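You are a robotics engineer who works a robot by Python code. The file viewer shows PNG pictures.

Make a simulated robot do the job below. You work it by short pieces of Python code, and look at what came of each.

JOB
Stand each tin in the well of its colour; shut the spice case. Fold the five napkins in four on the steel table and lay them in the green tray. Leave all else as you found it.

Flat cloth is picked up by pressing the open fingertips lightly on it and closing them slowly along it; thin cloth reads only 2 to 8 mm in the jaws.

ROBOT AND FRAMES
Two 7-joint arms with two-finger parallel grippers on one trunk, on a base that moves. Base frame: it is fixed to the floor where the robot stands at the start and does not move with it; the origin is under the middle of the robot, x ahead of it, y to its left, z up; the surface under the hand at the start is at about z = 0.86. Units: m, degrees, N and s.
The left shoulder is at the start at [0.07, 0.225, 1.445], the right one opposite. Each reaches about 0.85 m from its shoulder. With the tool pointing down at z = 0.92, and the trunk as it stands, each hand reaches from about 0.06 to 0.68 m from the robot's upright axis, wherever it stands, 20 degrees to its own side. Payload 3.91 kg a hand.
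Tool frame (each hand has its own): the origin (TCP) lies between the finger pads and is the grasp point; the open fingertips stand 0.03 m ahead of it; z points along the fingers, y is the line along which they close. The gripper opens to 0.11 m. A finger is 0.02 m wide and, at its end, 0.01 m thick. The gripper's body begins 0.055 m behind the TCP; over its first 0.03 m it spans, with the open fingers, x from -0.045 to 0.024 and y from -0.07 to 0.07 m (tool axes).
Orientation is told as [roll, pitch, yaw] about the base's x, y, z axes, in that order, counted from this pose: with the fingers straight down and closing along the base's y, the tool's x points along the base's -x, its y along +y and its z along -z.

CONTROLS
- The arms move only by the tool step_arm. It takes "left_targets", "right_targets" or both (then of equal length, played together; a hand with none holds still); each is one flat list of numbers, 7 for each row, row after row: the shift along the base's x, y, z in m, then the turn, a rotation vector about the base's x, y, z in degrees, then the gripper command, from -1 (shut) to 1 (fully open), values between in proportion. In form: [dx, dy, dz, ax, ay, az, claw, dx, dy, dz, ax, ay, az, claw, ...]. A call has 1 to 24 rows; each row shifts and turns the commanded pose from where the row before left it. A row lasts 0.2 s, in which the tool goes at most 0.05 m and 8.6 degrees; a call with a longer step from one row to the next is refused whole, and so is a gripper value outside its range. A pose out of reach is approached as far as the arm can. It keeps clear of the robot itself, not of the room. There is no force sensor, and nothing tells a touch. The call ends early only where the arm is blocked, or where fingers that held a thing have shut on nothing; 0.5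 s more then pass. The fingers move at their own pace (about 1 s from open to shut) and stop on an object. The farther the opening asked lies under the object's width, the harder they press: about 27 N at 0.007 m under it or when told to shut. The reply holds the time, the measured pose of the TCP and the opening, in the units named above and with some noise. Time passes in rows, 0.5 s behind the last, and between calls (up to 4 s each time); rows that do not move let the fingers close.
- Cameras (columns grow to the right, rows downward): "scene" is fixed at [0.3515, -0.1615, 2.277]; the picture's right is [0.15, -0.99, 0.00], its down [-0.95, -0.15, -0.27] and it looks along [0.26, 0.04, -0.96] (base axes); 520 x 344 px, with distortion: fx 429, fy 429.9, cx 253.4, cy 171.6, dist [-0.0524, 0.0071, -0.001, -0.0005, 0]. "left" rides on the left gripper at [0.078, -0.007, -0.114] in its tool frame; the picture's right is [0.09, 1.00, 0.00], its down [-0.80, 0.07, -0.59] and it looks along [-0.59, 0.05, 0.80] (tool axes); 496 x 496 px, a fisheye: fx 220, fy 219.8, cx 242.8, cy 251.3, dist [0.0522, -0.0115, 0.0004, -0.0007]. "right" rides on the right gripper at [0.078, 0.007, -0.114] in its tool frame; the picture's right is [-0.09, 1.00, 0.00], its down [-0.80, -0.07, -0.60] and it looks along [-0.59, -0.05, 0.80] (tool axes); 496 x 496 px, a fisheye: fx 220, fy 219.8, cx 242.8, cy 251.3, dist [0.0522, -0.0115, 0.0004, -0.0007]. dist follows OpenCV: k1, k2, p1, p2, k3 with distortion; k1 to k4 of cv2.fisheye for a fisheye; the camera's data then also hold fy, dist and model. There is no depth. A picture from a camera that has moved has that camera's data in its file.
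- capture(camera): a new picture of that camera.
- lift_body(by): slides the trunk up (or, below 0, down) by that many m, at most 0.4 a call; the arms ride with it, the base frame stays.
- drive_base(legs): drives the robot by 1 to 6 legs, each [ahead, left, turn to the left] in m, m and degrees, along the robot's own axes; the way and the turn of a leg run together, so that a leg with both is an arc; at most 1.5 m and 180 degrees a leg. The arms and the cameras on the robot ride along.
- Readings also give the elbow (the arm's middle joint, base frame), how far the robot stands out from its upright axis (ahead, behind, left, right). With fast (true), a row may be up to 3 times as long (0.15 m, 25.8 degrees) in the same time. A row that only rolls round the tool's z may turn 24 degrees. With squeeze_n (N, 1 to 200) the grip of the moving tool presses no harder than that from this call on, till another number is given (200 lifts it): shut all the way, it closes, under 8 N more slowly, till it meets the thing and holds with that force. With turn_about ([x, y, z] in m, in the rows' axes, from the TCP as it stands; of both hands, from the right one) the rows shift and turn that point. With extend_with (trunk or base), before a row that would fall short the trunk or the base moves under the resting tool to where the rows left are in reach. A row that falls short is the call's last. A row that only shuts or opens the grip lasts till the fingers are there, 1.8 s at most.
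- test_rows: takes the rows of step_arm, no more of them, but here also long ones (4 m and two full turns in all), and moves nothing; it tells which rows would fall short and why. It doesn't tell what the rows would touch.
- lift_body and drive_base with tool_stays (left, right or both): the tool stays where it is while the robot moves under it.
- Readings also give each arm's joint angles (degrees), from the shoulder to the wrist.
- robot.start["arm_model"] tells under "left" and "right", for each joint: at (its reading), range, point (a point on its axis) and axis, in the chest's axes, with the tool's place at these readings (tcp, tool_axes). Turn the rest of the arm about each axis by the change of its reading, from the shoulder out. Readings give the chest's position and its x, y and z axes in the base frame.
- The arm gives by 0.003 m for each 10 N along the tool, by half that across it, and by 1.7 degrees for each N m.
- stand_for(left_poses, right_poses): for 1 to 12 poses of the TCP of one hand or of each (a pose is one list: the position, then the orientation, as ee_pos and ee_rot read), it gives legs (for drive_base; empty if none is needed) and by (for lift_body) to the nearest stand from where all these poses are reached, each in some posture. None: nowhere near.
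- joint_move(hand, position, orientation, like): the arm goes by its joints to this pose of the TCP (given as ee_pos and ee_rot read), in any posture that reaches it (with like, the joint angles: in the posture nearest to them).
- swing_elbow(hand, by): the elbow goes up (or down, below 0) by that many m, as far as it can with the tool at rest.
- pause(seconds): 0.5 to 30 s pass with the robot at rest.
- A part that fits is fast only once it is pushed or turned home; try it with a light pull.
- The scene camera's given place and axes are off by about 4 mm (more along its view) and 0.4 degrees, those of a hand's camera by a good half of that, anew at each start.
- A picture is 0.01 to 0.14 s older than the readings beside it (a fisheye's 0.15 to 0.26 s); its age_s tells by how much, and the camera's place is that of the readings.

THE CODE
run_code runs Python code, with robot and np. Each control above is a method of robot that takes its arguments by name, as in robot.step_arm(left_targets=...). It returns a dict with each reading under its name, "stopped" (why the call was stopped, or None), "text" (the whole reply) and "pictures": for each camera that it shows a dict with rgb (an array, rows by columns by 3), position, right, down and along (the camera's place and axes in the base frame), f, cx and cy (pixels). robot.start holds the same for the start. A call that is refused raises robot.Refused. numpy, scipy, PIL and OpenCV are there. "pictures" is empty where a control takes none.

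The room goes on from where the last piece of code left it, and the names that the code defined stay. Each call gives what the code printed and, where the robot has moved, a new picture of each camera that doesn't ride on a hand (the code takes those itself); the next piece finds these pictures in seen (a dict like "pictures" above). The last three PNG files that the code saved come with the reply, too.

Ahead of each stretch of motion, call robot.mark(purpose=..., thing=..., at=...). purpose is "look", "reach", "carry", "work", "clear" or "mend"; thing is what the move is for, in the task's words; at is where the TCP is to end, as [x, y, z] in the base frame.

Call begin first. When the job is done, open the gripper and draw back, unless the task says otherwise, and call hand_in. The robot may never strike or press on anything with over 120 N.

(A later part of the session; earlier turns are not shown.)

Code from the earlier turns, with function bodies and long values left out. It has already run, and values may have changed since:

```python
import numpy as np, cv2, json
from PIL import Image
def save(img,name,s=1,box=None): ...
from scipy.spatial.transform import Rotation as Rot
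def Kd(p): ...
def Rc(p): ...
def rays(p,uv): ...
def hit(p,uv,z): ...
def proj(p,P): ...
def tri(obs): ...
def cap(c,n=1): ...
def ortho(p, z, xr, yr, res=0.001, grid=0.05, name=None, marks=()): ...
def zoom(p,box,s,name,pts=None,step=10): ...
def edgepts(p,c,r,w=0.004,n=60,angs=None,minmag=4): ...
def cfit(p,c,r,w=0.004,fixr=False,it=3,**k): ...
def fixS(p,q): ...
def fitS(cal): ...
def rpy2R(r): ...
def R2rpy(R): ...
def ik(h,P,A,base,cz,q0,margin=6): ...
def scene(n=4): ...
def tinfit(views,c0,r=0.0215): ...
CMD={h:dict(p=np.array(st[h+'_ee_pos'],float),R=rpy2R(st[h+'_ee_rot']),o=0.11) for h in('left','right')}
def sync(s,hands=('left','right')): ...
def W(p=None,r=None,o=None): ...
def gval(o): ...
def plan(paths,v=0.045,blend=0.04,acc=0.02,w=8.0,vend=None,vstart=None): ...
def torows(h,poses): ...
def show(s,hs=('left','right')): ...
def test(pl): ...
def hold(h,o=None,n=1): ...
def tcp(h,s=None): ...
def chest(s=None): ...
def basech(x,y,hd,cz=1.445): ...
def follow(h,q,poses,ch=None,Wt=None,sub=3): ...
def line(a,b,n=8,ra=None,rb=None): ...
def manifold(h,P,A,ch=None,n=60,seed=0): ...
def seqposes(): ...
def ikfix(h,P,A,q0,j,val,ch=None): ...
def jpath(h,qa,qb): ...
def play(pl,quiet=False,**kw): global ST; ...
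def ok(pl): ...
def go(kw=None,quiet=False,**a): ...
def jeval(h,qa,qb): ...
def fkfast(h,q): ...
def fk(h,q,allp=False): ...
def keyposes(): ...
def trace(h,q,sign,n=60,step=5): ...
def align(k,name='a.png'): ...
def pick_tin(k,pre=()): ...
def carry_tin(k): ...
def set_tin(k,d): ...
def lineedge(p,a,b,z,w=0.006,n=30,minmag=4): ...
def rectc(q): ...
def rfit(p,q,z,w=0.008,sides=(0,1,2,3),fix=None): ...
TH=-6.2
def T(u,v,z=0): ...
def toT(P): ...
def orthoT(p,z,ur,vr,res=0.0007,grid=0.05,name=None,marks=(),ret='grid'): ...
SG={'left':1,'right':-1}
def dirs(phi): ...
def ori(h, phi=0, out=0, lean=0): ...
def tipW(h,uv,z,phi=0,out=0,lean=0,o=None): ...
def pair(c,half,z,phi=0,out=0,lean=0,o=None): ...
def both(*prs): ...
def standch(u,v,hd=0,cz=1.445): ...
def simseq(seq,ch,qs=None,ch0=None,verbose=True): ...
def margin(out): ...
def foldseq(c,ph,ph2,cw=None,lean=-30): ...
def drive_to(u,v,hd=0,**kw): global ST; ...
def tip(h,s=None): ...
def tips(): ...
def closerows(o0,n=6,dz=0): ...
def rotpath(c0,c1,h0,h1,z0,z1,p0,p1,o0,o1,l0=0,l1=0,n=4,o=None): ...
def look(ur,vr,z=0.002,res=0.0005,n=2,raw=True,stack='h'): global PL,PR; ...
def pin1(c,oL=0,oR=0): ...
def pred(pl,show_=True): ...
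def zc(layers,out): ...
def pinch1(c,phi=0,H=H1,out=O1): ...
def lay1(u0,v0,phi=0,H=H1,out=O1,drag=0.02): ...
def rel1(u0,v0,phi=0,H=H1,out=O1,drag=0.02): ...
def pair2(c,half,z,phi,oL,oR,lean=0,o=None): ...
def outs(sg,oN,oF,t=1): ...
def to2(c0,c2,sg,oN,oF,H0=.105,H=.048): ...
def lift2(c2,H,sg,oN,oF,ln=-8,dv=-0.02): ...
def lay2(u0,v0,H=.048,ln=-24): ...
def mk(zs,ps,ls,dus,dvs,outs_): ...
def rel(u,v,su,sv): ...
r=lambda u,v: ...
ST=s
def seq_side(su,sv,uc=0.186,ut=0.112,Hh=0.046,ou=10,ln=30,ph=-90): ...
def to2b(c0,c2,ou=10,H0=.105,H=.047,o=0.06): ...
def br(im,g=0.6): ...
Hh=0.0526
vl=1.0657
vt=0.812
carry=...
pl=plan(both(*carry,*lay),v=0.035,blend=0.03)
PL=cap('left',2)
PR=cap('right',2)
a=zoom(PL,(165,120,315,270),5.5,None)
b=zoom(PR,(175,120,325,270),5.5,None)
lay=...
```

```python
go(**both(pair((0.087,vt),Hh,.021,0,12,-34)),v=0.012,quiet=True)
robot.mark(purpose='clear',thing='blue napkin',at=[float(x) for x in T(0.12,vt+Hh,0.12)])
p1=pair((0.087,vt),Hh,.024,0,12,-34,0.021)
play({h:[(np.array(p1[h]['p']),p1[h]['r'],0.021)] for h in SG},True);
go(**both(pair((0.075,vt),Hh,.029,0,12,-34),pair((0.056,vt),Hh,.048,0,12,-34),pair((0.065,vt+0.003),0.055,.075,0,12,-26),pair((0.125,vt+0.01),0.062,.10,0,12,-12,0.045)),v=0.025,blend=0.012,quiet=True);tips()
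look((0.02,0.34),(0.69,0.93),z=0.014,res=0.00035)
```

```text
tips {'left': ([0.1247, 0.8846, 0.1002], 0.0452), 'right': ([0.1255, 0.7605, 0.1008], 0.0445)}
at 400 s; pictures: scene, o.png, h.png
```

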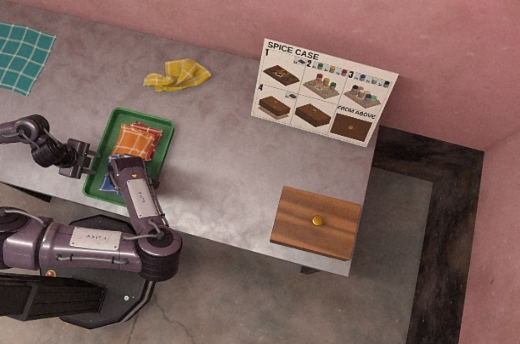

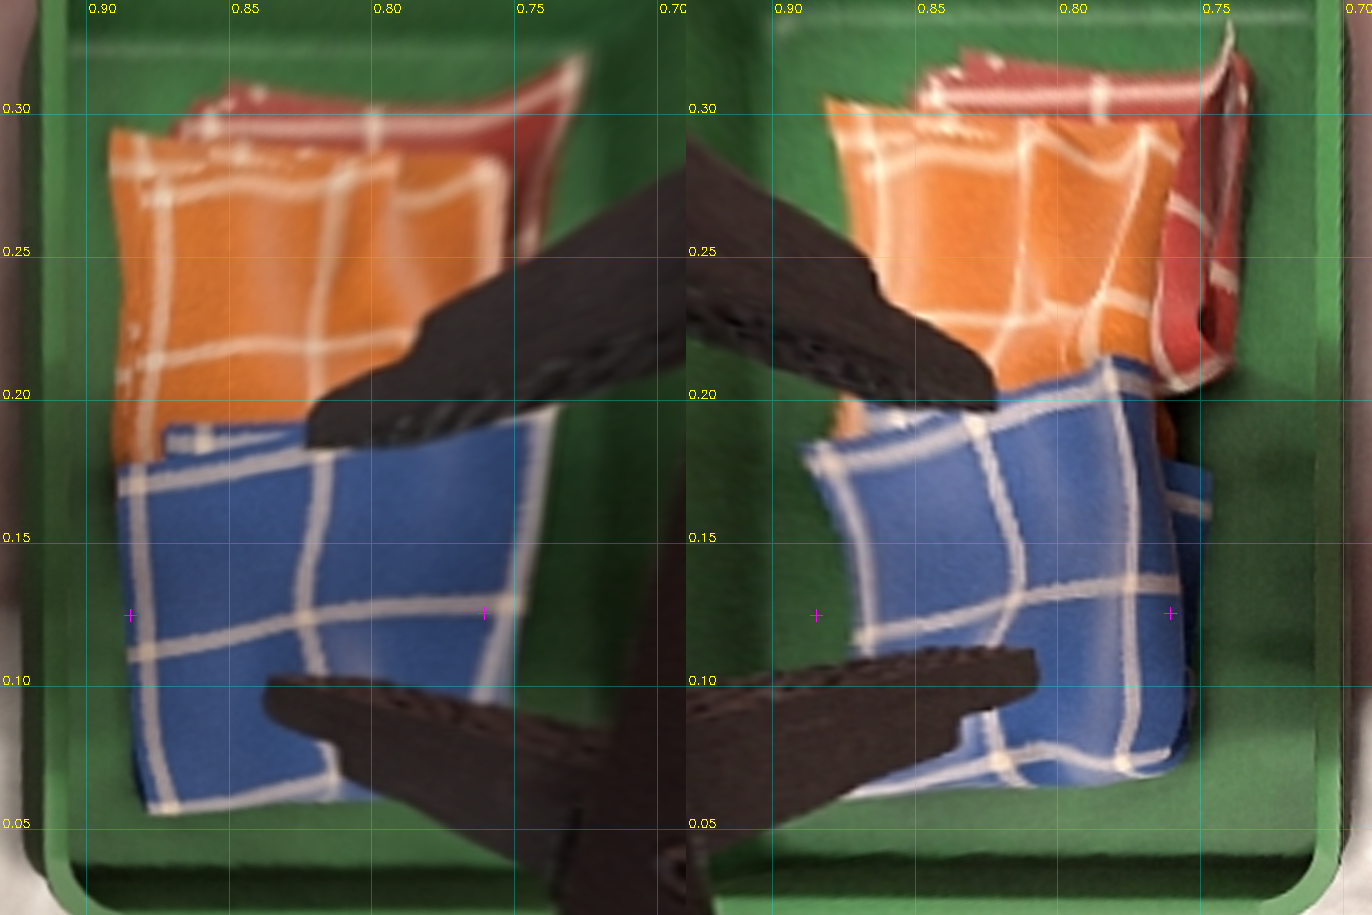

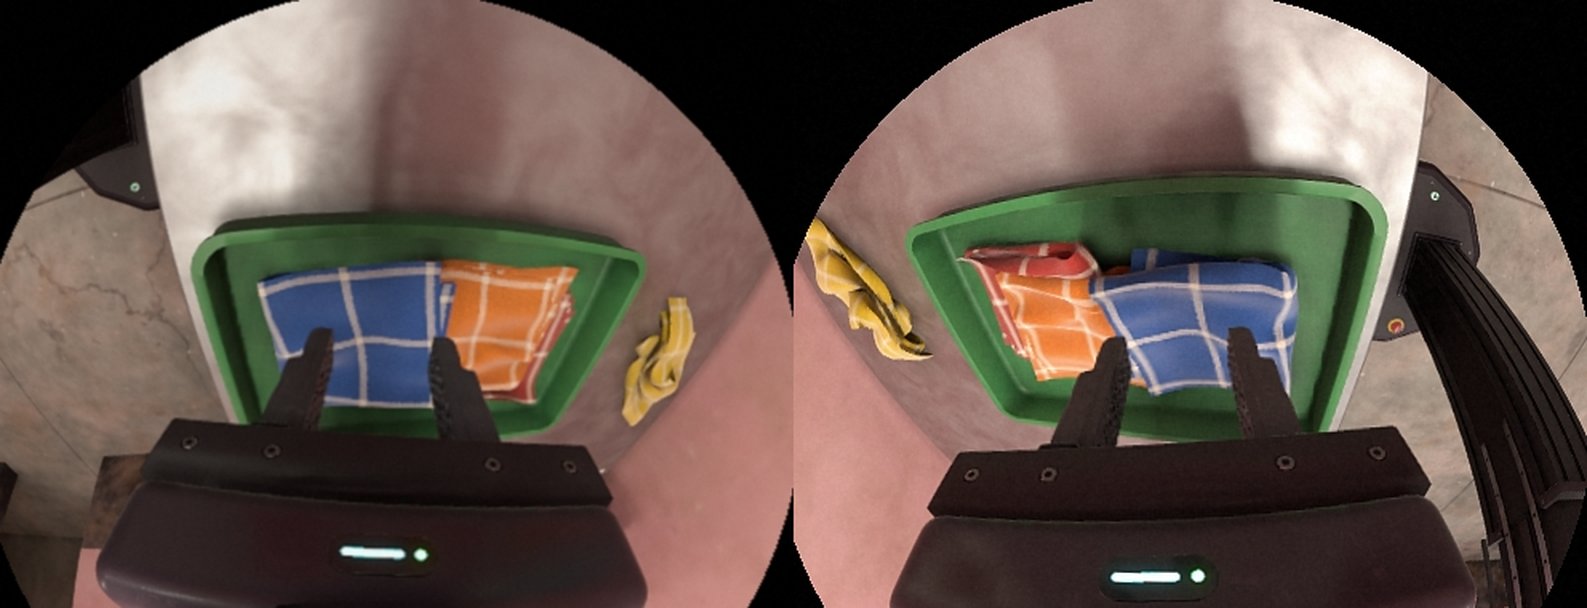

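```python
print(ST['left_joint angles'],ST['right_joint angles'])
ct=(0.452,1.386)
b0=toT(np.array(ST['robot x, y, heading'][:2]))
def carry_rel(pr,st0,st1):
    # pose pr as it must be before the drive st0->st1 so that it arrives at pr
    def M(st):
        b=T(st[0],st[1]);R=Rot.from_euler('z',TH+st[2],degrees=True).as_matrix();return np.array([b[0],b[1],0]),R
    (t0,R0),(t1,R1)=M(st0),M(st1);Rr=R0@R1.T
    return {h:W(t0+Rr@(np.array(w['p'])-t1),Rr@w['r'],w['o']) for h,w in pr.items()}
st0=(b0[0],b0[1],-0.2)
for st in((-0.08,1.19,15),(-0.06,1.17,20),(-0.1,1.21,12),(-0.08,1.19,22),(-0.12,1.23,15),(-0.05,1.17,0),(-0.08,1.19,8)):
    seq=[carry_rel(p,st0,st) for p in (pair(ct,.111,.06,0,0,0),pair(ct,.111,0,0,0,0),pair(ct,.111,.135,0,0,0))]
    print(st,'leg',round(np.hypot(0.056-st[0],1.48-st[1]),3),'pre',[toT(seq[0][h]['p']).round(2) for h in SG]);o=simseq([pair((0.2,0.98),.09,.09,0,4,-4)]+seq,chest())
```

```text
[32.2, 3.1, -68.6, 86.9, -68.3, -63.9, 47.8] [40.1, 78.0, -80.5, 118.8, -40.0, -21.8, 23.6]
(-0.08, 1.19, 15) leg 0.32 pre [array([0.36, 1.18, 0.09]), array([0.3 , 0.97, 0.09])]
[[ 35.  20. -54.  85. -86. -51.  44.  52.  38. -78.  95. -72. -30.  47.]
 [ 58.  10. -57.  28. -70. -35. -13.  60.   6. -79.  45. -72. -26.  47.]
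 [ 56.   1. -40.   7. -48. -44. -43.  56.  -1. -82.  28. -63. -22.  37.]
 [ 63.  16. -60.  42. -83. -33.   3.  64.  10. -74.  57. -84. -27.  57.]]
(-0.06, 1.17, 20) leg 0.331 pre [array([0.36, 1.16, 0.09]), array([0.29, 0.95, 0.09])]
[[  35.   20.  -54.   85.  -86.  -51.   44.   52.   38.  -78.   95.  -72.  -30.   47.]
 [  59.    6.  -59.   25.  -69.  -35.  -16.   57.   13.  -78.   55.  -74.  -28.   55.]
 [  57.   -3.  -38.    3.  -44.  -45.  -50.   54.    8.  -81.   42.  -64.  -26.   46.]
 [  70.  -25. -102.  -30.  -76.   12.  -22.   62.   16.  -73.   66.  -86.  -28.   64.]]
(-0.1, 1.21, 12) leg 0.312 pre [array([0.37, 1.19, 0.09]), array([0.32, 0.97, 0.09])]
[[  35.   20.  -54.   85.  -86.  -51.   44.   52.   38.  -78.   95.  -72.  -30.   47.]
 [  59.    9.  -57.   24.  -68.  -35.  -13.   62.    2.  -80.   36.  -71.  -23.   40.]
 [  58.   -1.  -33.    1.  -41.  -46.  -50.   58.  -14.  -73.    2.  -58.  -23.   17.]
 [  78.  -20.  -74.  -34.  -69.  -10.  -29.   55.  -35. -143.  -35.  -81.   40.   29.]]
(-0.08, 1.19, 22) leg 0.32 pre [array([0.38, 1.11, 0.09]), array([0.29, 0.9 , 0.09])]
[[  35.   20.  -54.   85.  -86.  -51.   44.   52.   38.  -78.   95.  -72.  -30.   47.]
 [  63.   -7.  -45.    4.  -56.  -44.  -37.   57.   19.  -77.   57.  -74.  -27.   53.]
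 [  51.  -11.   -9.   10.   -1.  -61.  -97.   54.   13.  -80.   45.  -64.  -24.   45.]
 [  35.   -9.  -13.   57.    8.  -93. -105.   62.   22.  -72.   68.  -85.  -27.   62.]]
(-0.12, 1.23, 15) leg 0.306 pre [array([0.39, 1.13, 0.09]), array([0.33, 0.92, 0.09])]
[[ 35.  20. -54.  85. -86. -51.  44.  52.  38. -78.  95. -72. -30.  47.]
 [ 66.  -8. -34.  -5. -45. -49. -47.  61.   9. -79.  39. -71. -22.  39.]
 [ 42.  -8. -17.  26. -10. -71. -83.  59.  -3. -82.  16. -61. -17.  27.]
 [ 38.  -6.  -6.  53. -18. -92. -79.  67.  14. -78.  53. -81. -21.  50.]]
(-0.05, 1.17, 0) leg 0.328 pre [array([0.27, 1.35, 0.09]), array([0.27, 1.13, 0.09])]
[[ 35.  20. -54.  85. -86. -51.  44.  52.  38. -78.  95. -72. -30.  47.]
 [ 39.  41. -46.  64. -76. -34.   3.  62. -30. -72.   1. -62. -31.  19.]
 [ 38.  36. -49.  53. -66. -32.  -6.  49. -27. -38.   6. -25. -56. -26.]
 [ 42.  44. -41.  73. -90. -33.  14.  69. -47. -95. -23. -73.  -4.  24.]]
(-0.08, 1.19, 8) leg 0.32 pre [array([0.34, 1.25, 0.09]), array([0.31, 1.03, 0.09])]
[[ 35.  20. -54.  85. -86. -51.  44.  52.  38. -78.  95. -72. -30.  47.]
 [ 52.  23. -53.  43. -73. -36.  -5.  62.  -8. -81.  28. -70. -24.  38.]
 [ 51.  16. -56.  26. -62. -32. -17.  58. -21. -53.  -4. -46. -39.  -2.]
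 [ 55.  26. -49.  53. -88. -38.   7.  76. -42. -76. -37. -68. -12.   9.]]
at 400 s; pictures: none, as the robot has not moved
```

```python
tr=trace('left',ST['left_joint angles'],1,n=14);print(np.c_[tr[::2,:7].round(0),tr[::2,7:].round(3)])
tr2=trace('left',ST['left_joint angles'],-1,n=14);print(np.c_[tr2[::2,:7].round(0),tr2[::2,7:].round(3)])
print({k:ST[k] for k in ST if 'stands' in k or 'out' in k})
```

```text
[[ 32.      3.    -69.     87.    -68.    -64.     48.      0.231   0.222  -0.249]
 [ 28.      3.    -64.     87.    -67.    -68.     42.      0.212   0.219  -0.261]
 [ 24.      2.    -60.     88.    -64.    -71.     35.      0.194   0.217  -0.27 ]
 [ 20.      1.    -57.     89.    -60.    -74.     27.      0.177   0.215  -0.278]
 [ 17.      1.    -55.     90.    -54.    -76.     20.      0.163   0.213  -0.283]
 [ 14.      1.    -54.     91.    -49.    -78.     13.      0.15    0.213  -0.287]
 [ 12.      1.    -53.     92.    -42.    -79.      6.      0.139   0.212  -0.29 ]]
[[  32.       3.     -69.      87.     -68.     -64.      48.       0.231    0.222   -0.249]
 [  37.       4.     -74.      87.     -69.     -60.      54.       0.25     0.224   -0.235]
 [  42.       4.     -79.      87.     -69.     -55.      59.       0.269    0.224   -0.219]
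 [  47.       4.     -84.      87.     -68.     -51.      64.       0.286    0.223   -0.202]
 [  52.       3.     -90.      87.     -66.     -46.      68.       0.302    0.221   -0.183]
 [  57.       2.     -95.      88.     -64.     -42.      73.       0.316    0.216   -0.163]
 [  62.       1.    -101.      88.     -62.     -38.      77.       0.328    0.21    -0.142]]
{"left joints allow a turn about the tool's z of": [280.0, -240.0], "right joints allow a turn about the tool's z of": [150.0, -190.0], 'stands out': [0.42, 0.26, 0.29, 0.59]}
at 400 s; pictures: none, as the robot has not moved
```

```python
qs={'left':tr2[10,:7],'right':np.array(ST['right_joint angles'])}
for st in((-0.055,1.17,13),(-0.06,1.175,16),(-0.04,1.16,14)):
    seq=[carry_rel(p,st0,st) for p in (pair(ct,.111,.11,0,0,0),pair(ct,.111,0.06,0,0,0),pair(ct,.111,.13,0,0,0))]
    print(st,'leg',round(np.hypot(0.056-st[0],1.48-st[1]),3),'pre',[toT(seq[0][h]['p']).round(2) for h in SG]);o=simseq([pair((0.21,0.96),.09,.11,0,5,-6)]+seq,chest(),qs)
    o=simseq([pair((0.21,0.96),.09,.11,0,5,-6)]+seq[:1]+[carry_rel(pair(ct,.111,0.0,0,0,0),st0,st)],chest(),qs,verbose=False);print('  at z0, trunk as is',o['left'][-1].round(0),o['right'][-1].round(0))
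```

```text
(-0.055, 1.17, 13) leg 0.329 pre [array([0.34, 1.23, 0.14]), array([0.29, 1.01, 0.14])]
[[ 64.  24. -91.  90. -70. -27.  61.  53.  43. -77.  98. -71. -29.  45.]
 [ 73.  27. -95.  58. -71.  -6.  17.  63.   4. -78.  53. -80. -27.  57.]
 [ 68.  23. -98.  49. -65.  -5.  14.  60.   1. -81.  45. -72. -26.  50.]
 [ 75.  28. -94.  61. -73.  -6.  19.  64.   5. -77.  56. -83. -27.  59.]]
  at z0, trunk as is [  63.   13. -101.   31.  -59.    0.    7.] [ 56.  -6. -85.  28. -63. -22.  40.]
(-0.06, 1.175, 16) leg 0.326 pre [array([0.35, 1.19, 0.14]), array([0.29, 0.98, 0.14])]
[[ 64.  24. -91.  90. -70. -27.  61.  53.  43. -77.  98. -71. -29.  45.]
 [ 73.  20. -96.  51. -71.  -5.  15.  62.  10. -77.  58. -81. -27.  59.]
 [ 69.  15. -99.  41. -65.  -3.  11.  59.   7. -80.  50. -73. -26.  52.]
 [ 75.  21. -95.  54. -73.  -5.  17.  63.  11. -76.  60. -84. -27.  61.]]
  at z0, trunk as is [  62.   -1. -107.   11.  -59.    9.    3.] [ 55.   1. -83.  35. -63. -24.  43.]
(-0.04, 1.16, 14) leg 0.334 pre [array([0.33, 1.23, 0.14]), array([0.27, 1.02, 0.14])]
[[ 64.  24. -91.  90. -70. -27.  61.  53.  43. -77.  98. -71. -29.  45.]
 [ 73.  29. -95.  61. -71.  -7.  18.  62.   5. -78.  57. -81. -28.  61.]
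 [ 68.  25. -97.  53. -65.  -6.  14.  59.   3. -81.  49. -73. -27.  54.]
 [ 74.  30. -94.  64. -73.  -7.  19.  63.   6. -77.  59. -84. -28.  63.]]
  at z0, trunk as is [  63.   17. -100.   37.  -58.   -2.    8.] [ 55.  -4. -85.  34. -63. -24.  44.]
at 400 s; pictures: none, as the robot has not moved
```

```python
st1=(-0.045,1.162,14)
robot.mark(purpose='reach',thing='teal napkin',at=[float(x) for x in T(0.452,1.497,0.03)])
s=robot.swing_elbow(hand='left',by=0.08);ST=s;print(ST['left_joint angles'])
pre=carry_rel(pair(ct,.111,.06,0,0,0,0.052),st0,st1)
pl=plan(both(pair((0.21,0.96),.09,.10,5,5,-6,0.05),pre),v=0.045,blend=0.05)
good=ok(pl);print(good,pred(pl))
if good:
    play(pl,True)
    drive_to(*st1);tips();print(ST['left_joint angles'],ST['right_joint angles'])
    look((0.29,0.61),(1.22,1.56),z=0.001,res=0.00045)
```

```text
[54.9, 2.7, -93.0, 87.8, -65.1, -44.1, 70.9]
  pred left min [ 55.   5. -95.  50. -70. -42.  12.] max [ 67.  28. -88.  91. -65.  -7.  70.]
  pred right min [ 42.   2. -80.  47. -74. -30.  26.] max [ 58.  74. -78. 116. -44. -23.  52.]
True 9.902277574153445
base [-0.043  1.157] 14.0 None t 406.9
tips {'left': ([0.4539, 1.496, 0.0594], 0.052), 'right': ([0.4541, 1.274, 0.06], 0.0506)}
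[67.2, 25.3, -94.3, 54.0, -66.1, -8.4, 13.6] [58.4, 4.2, -80.0, 51.1, -73.9, -28.5, 53.9]
at 407 s; pictures: scene, o.png, h.png
```

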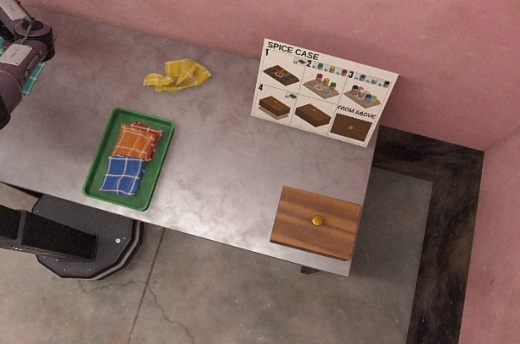

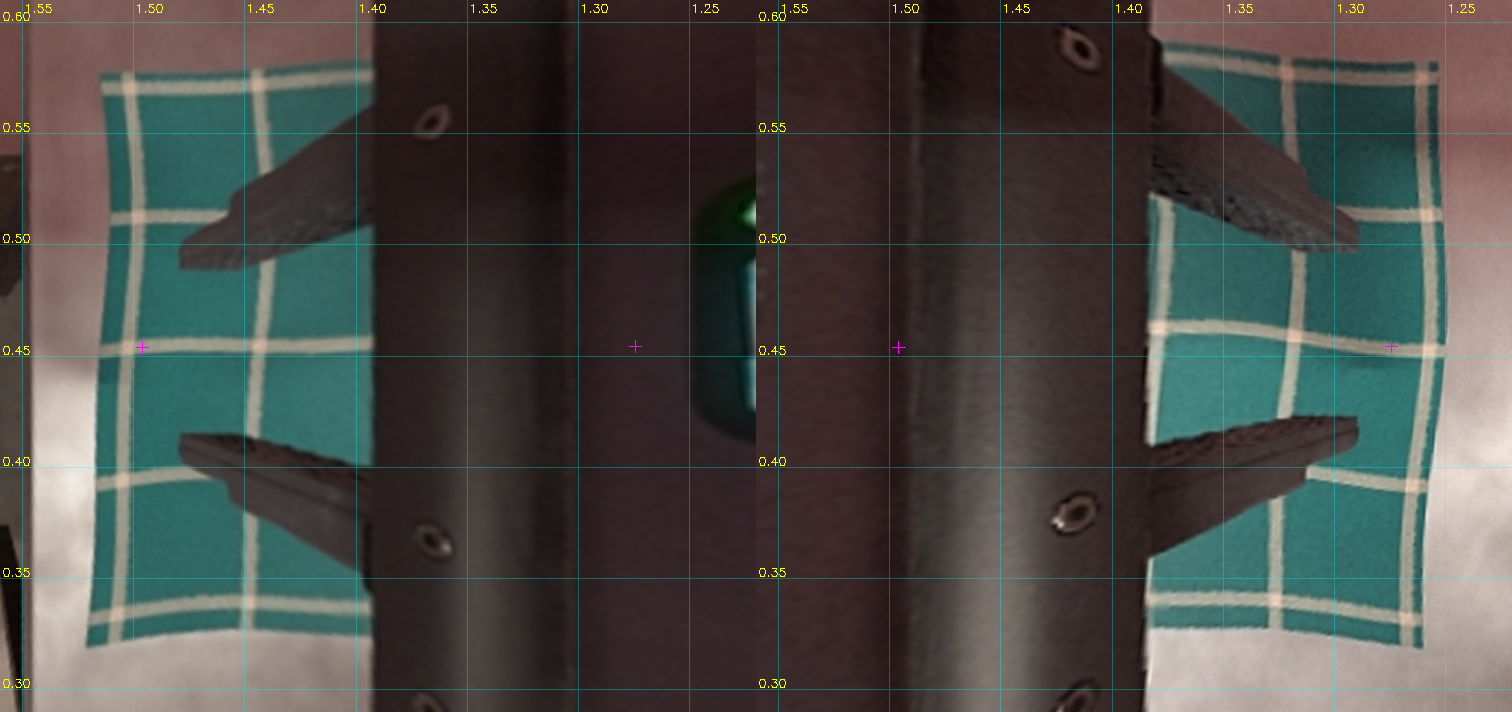

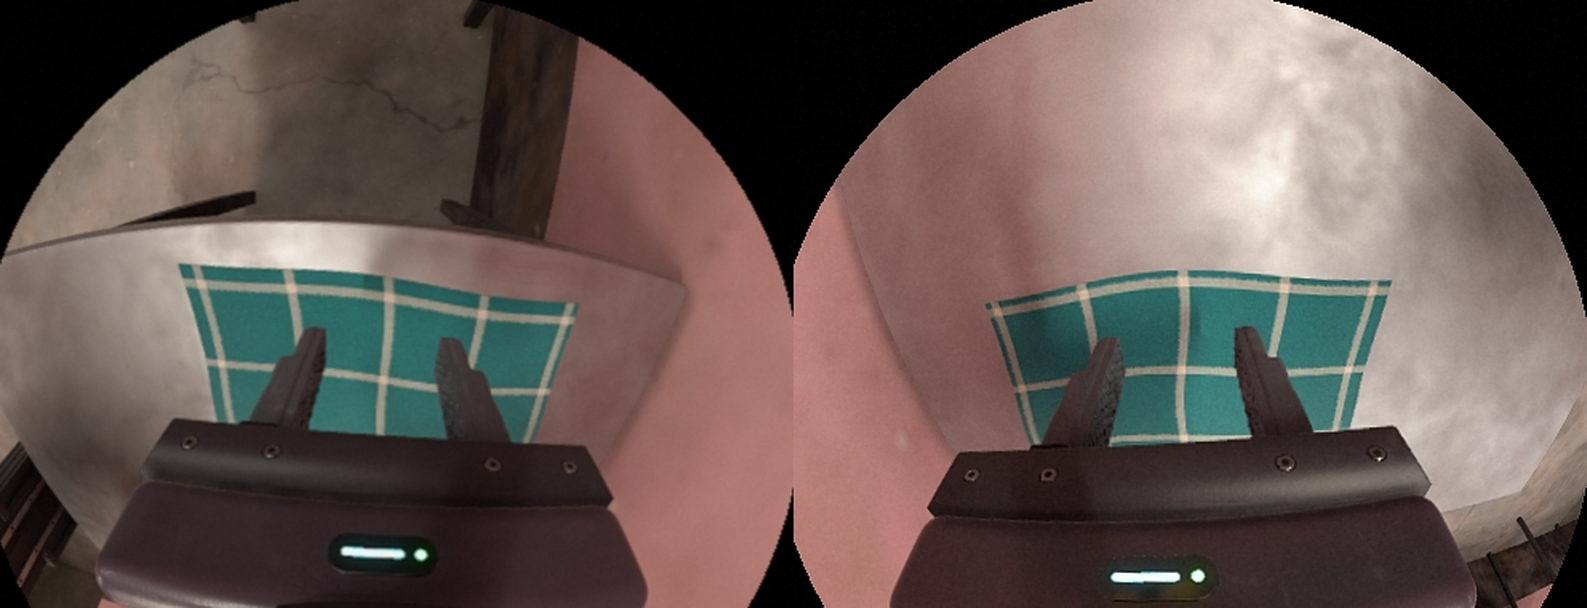

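```python
S=scene(6);orthoT(S,0.015,(0.0,0.40),(0.68,0.95),0.0005,name='s.png')
cb=np.array([0.450,1.3825]);Hh=0.112;ph=-0.8
pl=plan(both(pair(cb,Hh,.015,ph,0,0,0.05),pair(cb,Hh,-0.0013,ph,0,0,0.05)),v=0.02,blend=0.005);good=ok(pl);print(good,pred(pl))
if good:
    play(pl,True);tips()
    play(closerows(0.05,6),True,squeeze_n=25);tips()
    look((0.29,0.61),(1.22,1.56),z=0.001,res=0.00045,raw=False)
```

```text
pred left min [ 62.  16. -98.  37. -64.  -7.   6.] max [ 66.  23. -95.  49. -59.  -4.  11.]
  pred right min [ 54.  -1. -84.  37. -71. -28.  45.] max [ 58.   3. -81.  47. -64. -26.  51.]
True 12.856387403004902
tips {'left': ([0.4522, 1.4937, 0.0018], 0.049), 'right': ([0.4485, 1.27, 0.0014], 0.0506)}
tips {'left': ([0.4524, 1.4943, 0.0018], 0.0032), 'right': ([0.4487, 1.2703, 0.0014], 0.0022)}
at 417 s; pictures: scene, s.png, o.png
```

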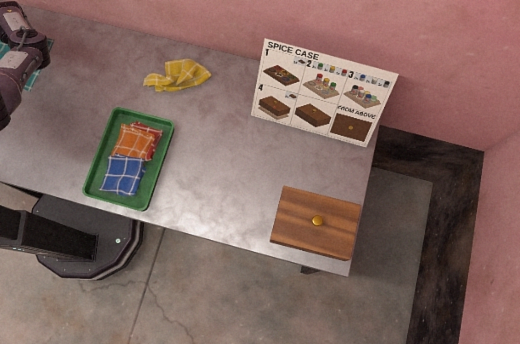

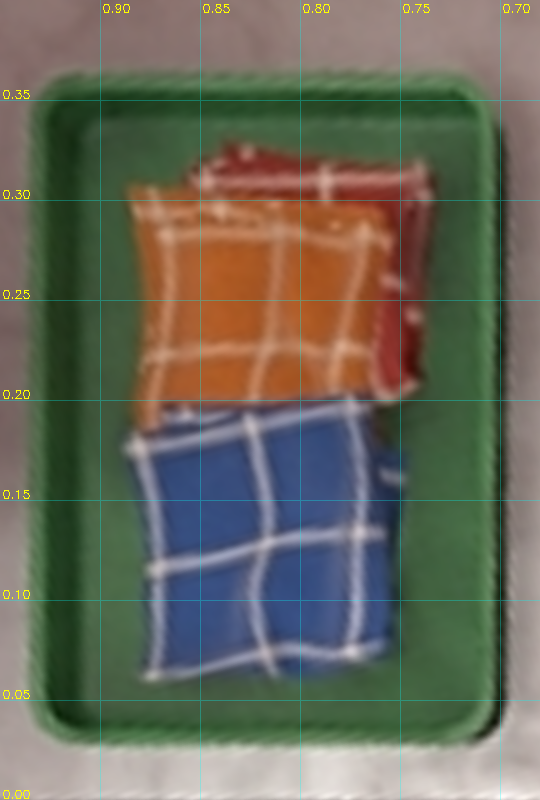

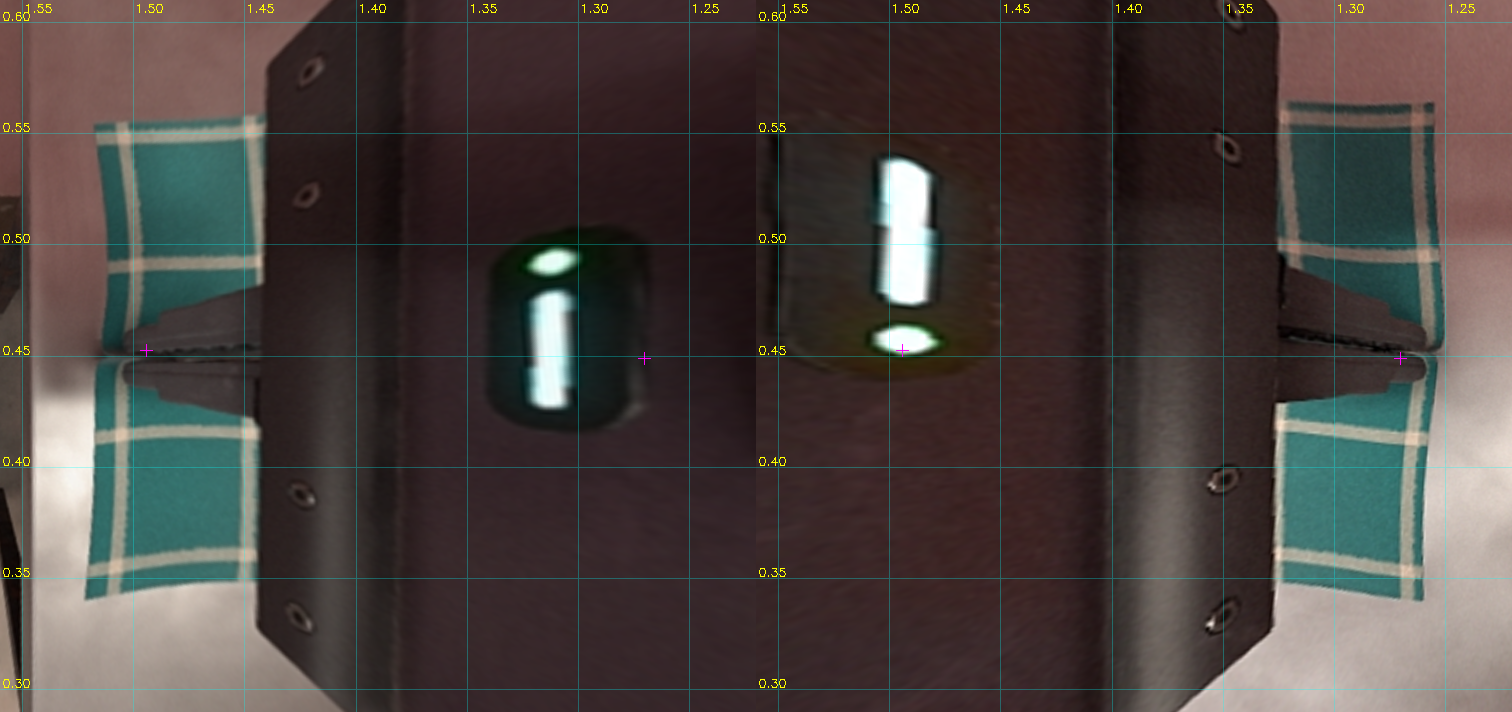

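```python
robot.mark(purpose='work',thing='teal napkin (first fold)',at=[float(x) for x in T(0.132,1.2,0.04)])
Hh=0.113
pl=plan(both(pair(cb,0.112,.004,ph,0,0),pair(cb,Hh,.07,ph,0,0),pair(cb+[0.0,0.0],Hh,.112,0,0,-2),pair(cb+[0.0,-0.005],Hh,.13,4,0,-4)),v=0.028,blend=0.02,vstart=0.002,acc=0.008)
good=ok(pl);print(good,pred(pl))
if good:
    play(pl,True);tips();print(ST['left_joint angles'],ST['right_joint angles'])
    drive_to(-0.2265,1.02,0);tips()
    PL=cap('left',2);PR=cap('right',2)
    a=zoom(PL,(190,135,300,245),7,None);b=zoom(PR,(190,135,300,245),7,None)
    Image.fromarray(np.hstack([a,b])).save('z.png')
```

```text
pred left min [ 62.  17. -97.  37. -72. -14.   6.] max [ 71.  35. -89.  72. -60.  -4.  25.]
  pred right min [ 55.  -1. -83.  38. -83. -32.  45.] max [ 62.  10. -77.  65. -64. -26.  61.]
True 1.2758699104091278
tips {'left': ([0.442, 1.4897, 0.1309], 0.002), 'right': ([0.4581, 1.2645, 0.1303], 0.0022)}
[70.4, 36.0, -88.3, 74.8, -72.3, -14.3, 25.9] [68.7, 11.3, -87.8, 69.5, -78.4, -22.5, 65.7]
base [-0.226  1.021] 0.20000000000000018 None t 421.4
tips {'left': ([0.3222, 1.228, 0.1313], 0.002), 'right': ([0.2844, 1.0055, 0.1306], 0.0022)}
at 423 s; pictures: scene, z.png
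```

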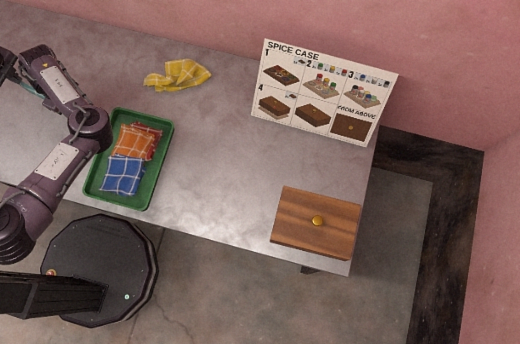

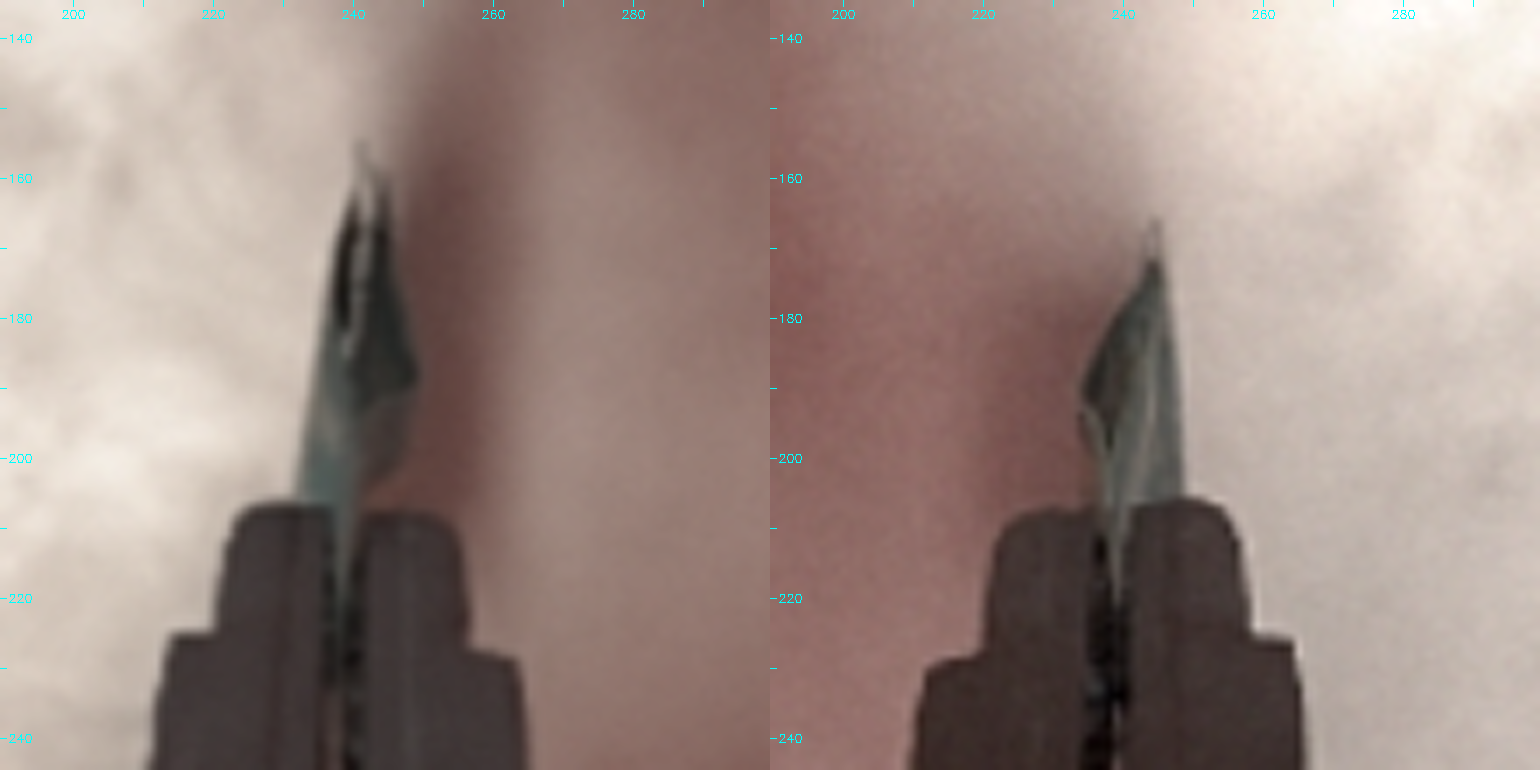

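```python
vl=1.09
pl=plan(both(pair((0.305,1.10),Hh,.125,-3,0,-4),pair((0.297,vl),Hh,.114,0,0,-5),pair((0.235,vl),Hh,.093,0,0,-14),pair((0.18,vl),Hh,.055,0,0,-26),pair((0.132,vl),Hh,.015,0,0,-34)),v=0.022,blend=0.02)
good=ok(pl);print(good,pred(pl))
if good:
    play(pl,True);tips()
    look((0.05,0.35),(0.9,1.27),z=0.003,raw=False)
```

```text
pred left min [  50.   35. -126.   74.  -72.  -56.    6.] max [ 69.  54. -88. 111.  21. -16.  44.]
  pred right min [  58.   12. -126.   66.  -77.  -68.   52.] max [ 69.  25. -89. 100. -26. -20.  62.]
True 7.4691198891944595
tips {'left': ([0.133, 1.2036, 0.0148], 0.002), 'right': ([0.133, 0.978, 0.0149], 0.0022)}
at 426 s; pictures: scene, o.png
```

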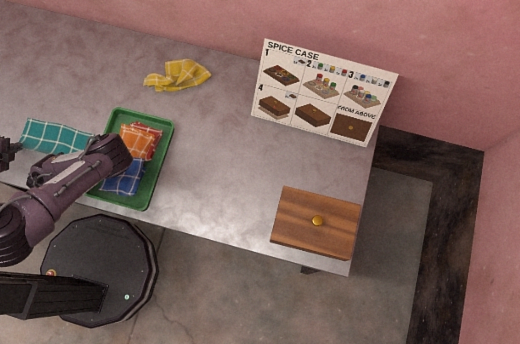

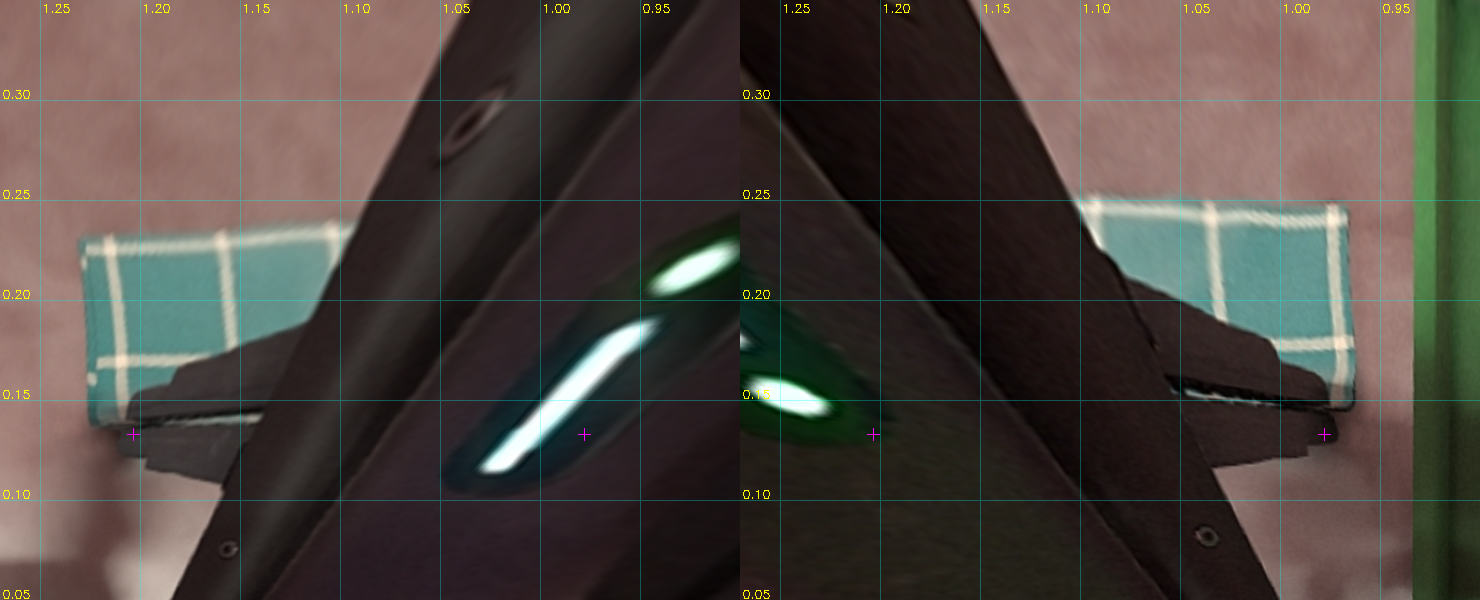

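```python
robot.mark(purpose='clear',thing='teal napkin',at=[float(x) for x in T(0.09,vl+0.105,0.08)])
play({h:hold(h,0.024,1) for h in SG},True)
c2=np.array([0.184,1.093])
pl=plan(both(pair((0.097,vl),Hh,.019,0,0,-34),pair((0.10,vl),.105,.055,0,0,-22,0.05),*to2b((0.10,vl),c2,o=0.054)),v=0.04,blend=0.02)
good=ok(pl);print(good,pred(pl))
if good:
    robot.mark(purpose='reach',thing='teal napkin (second fold)',at=[float(x) for x in T(c2[0]+0.048,c2[1],0.03)])
    play(pl,True);tips();print(ST['left_joint angles'],ST['right_joint angles'])
    look((0.08,0.30),(0.93,1.25),z=0.003,res=0.0004)
```

```text
pred left min [  47.   10. -129.   59.  -68.  -59.  -40.] max [ 68.  57. -95. 118.  25.  -0.  27.]
  pred right min [  20.    4. -127.   81.  -78.  -77.   58.] max [ 58.  28. -58. 107. -27. -63. 113.]
True 6.006591637860637
tips {'left': ([0.2322, 1.0933, 0.0396], 0.054), 'right': ([0.1376, 1.0926, 0.0395], 0.0535)}
[65.5, 11.7, -100.5, 59.3, -71.4, -5.5, -42.2] [22.2, 4.0, -59.9, 80.4, -62.3, -75.9, 121.0]
at 431 s; pictures: scene, o.png, h.png
```

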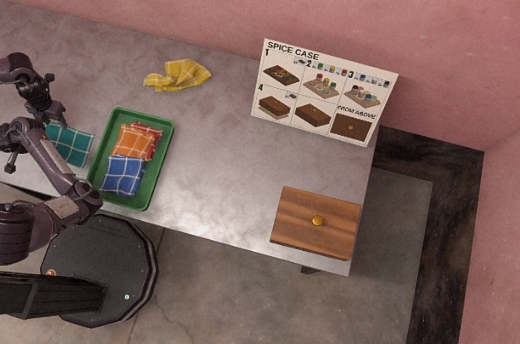

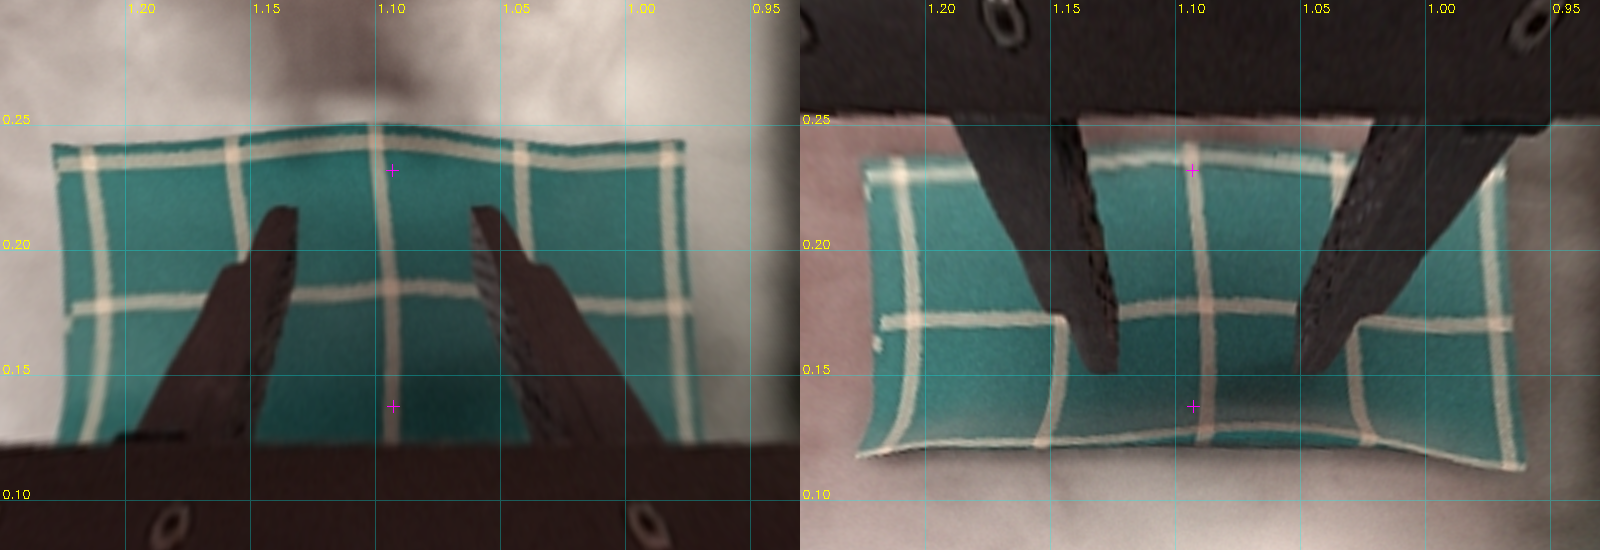

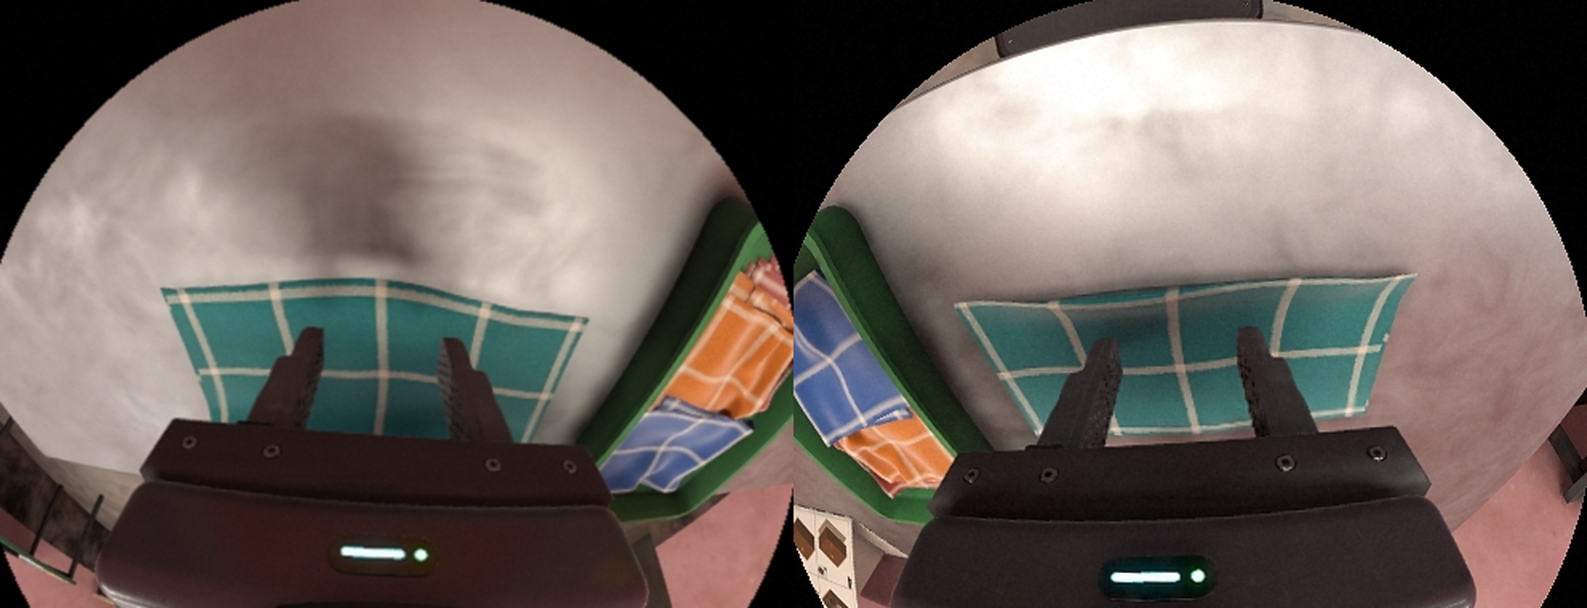

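```python
s=robot.swing_elbow(hand='right',by=0.05);ST=s;print(ST['right_joint angles'])
ph=-87.3;zp=zc(2,10)-0.004
far=np.array([0.227,1.0963]);near=np.array([0.1255,1.0915]);near0=np.array([0.136,1.092])
L=[tipW('left',far,.014,ph,10,0),tipW('left',far,zp,ph,10,0),tipW('left',far,zp,ph,10,0),tipW('left',far,zp,ph,10,0)]
R=[tipW('right',near0,.027,ph,10,0),tipW('right',near0,.017,ph,10,0),tipW('right',near+[0.002,0],.0065,ph,10,0),tipW('right',near,zp,ph,10,0)]
pl=plan(dict(left=L,right=R),v=0.014,blend=0.003)
good=ok(pl);print(good,pred(pl))
if good:
    play(pl,True);tips()
    look((0.08,0.30),(0.93,1.25),z=0.003,res=0.0004,raw=False);A=np.array(Image.open('o.png'))
    p2={h:[(CMD[h]['p'],CMD[h]['R'],o) for o in (0.049,0.044,0.040)] for h in SG}
    play(p2,True,squeeze_n=25);tips()
    look((0.08,0.30),(0.93,1.25),z=0.003,res=0.0004);Image.fromarray(np.vstack([A,np.array(Image.open('o.png'))])).save('o.png')
```

```text
[41.3, 4.2, -81.9, 77.6, -71.8, -56.8, 149.3]
  pred left min [  61.    9. -102.   51.  -70.   -5.  -44.] max [  64.   11. -101.   57.  -67.   -5.  -43.]
  pred right min [ 41.   5. -88.  74. -69. -56. 140.] max [ 42.   5. -83.  77. -60. -54. 146.]
True 14.251296629193178
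tips {'left': ([0.2288, 1.096, 0.0036], 0.054), 'right': ([0.1264, 1.0921, 0.0028], 0.0535)}
tips {'left': ([0.2292, 1.0952, 0.0036], 0.0396), 'right': ([0.1264, 1.0921, 0.0028], 0.0392)}
at 435 s; pictures: scene, h.png, o.png
```

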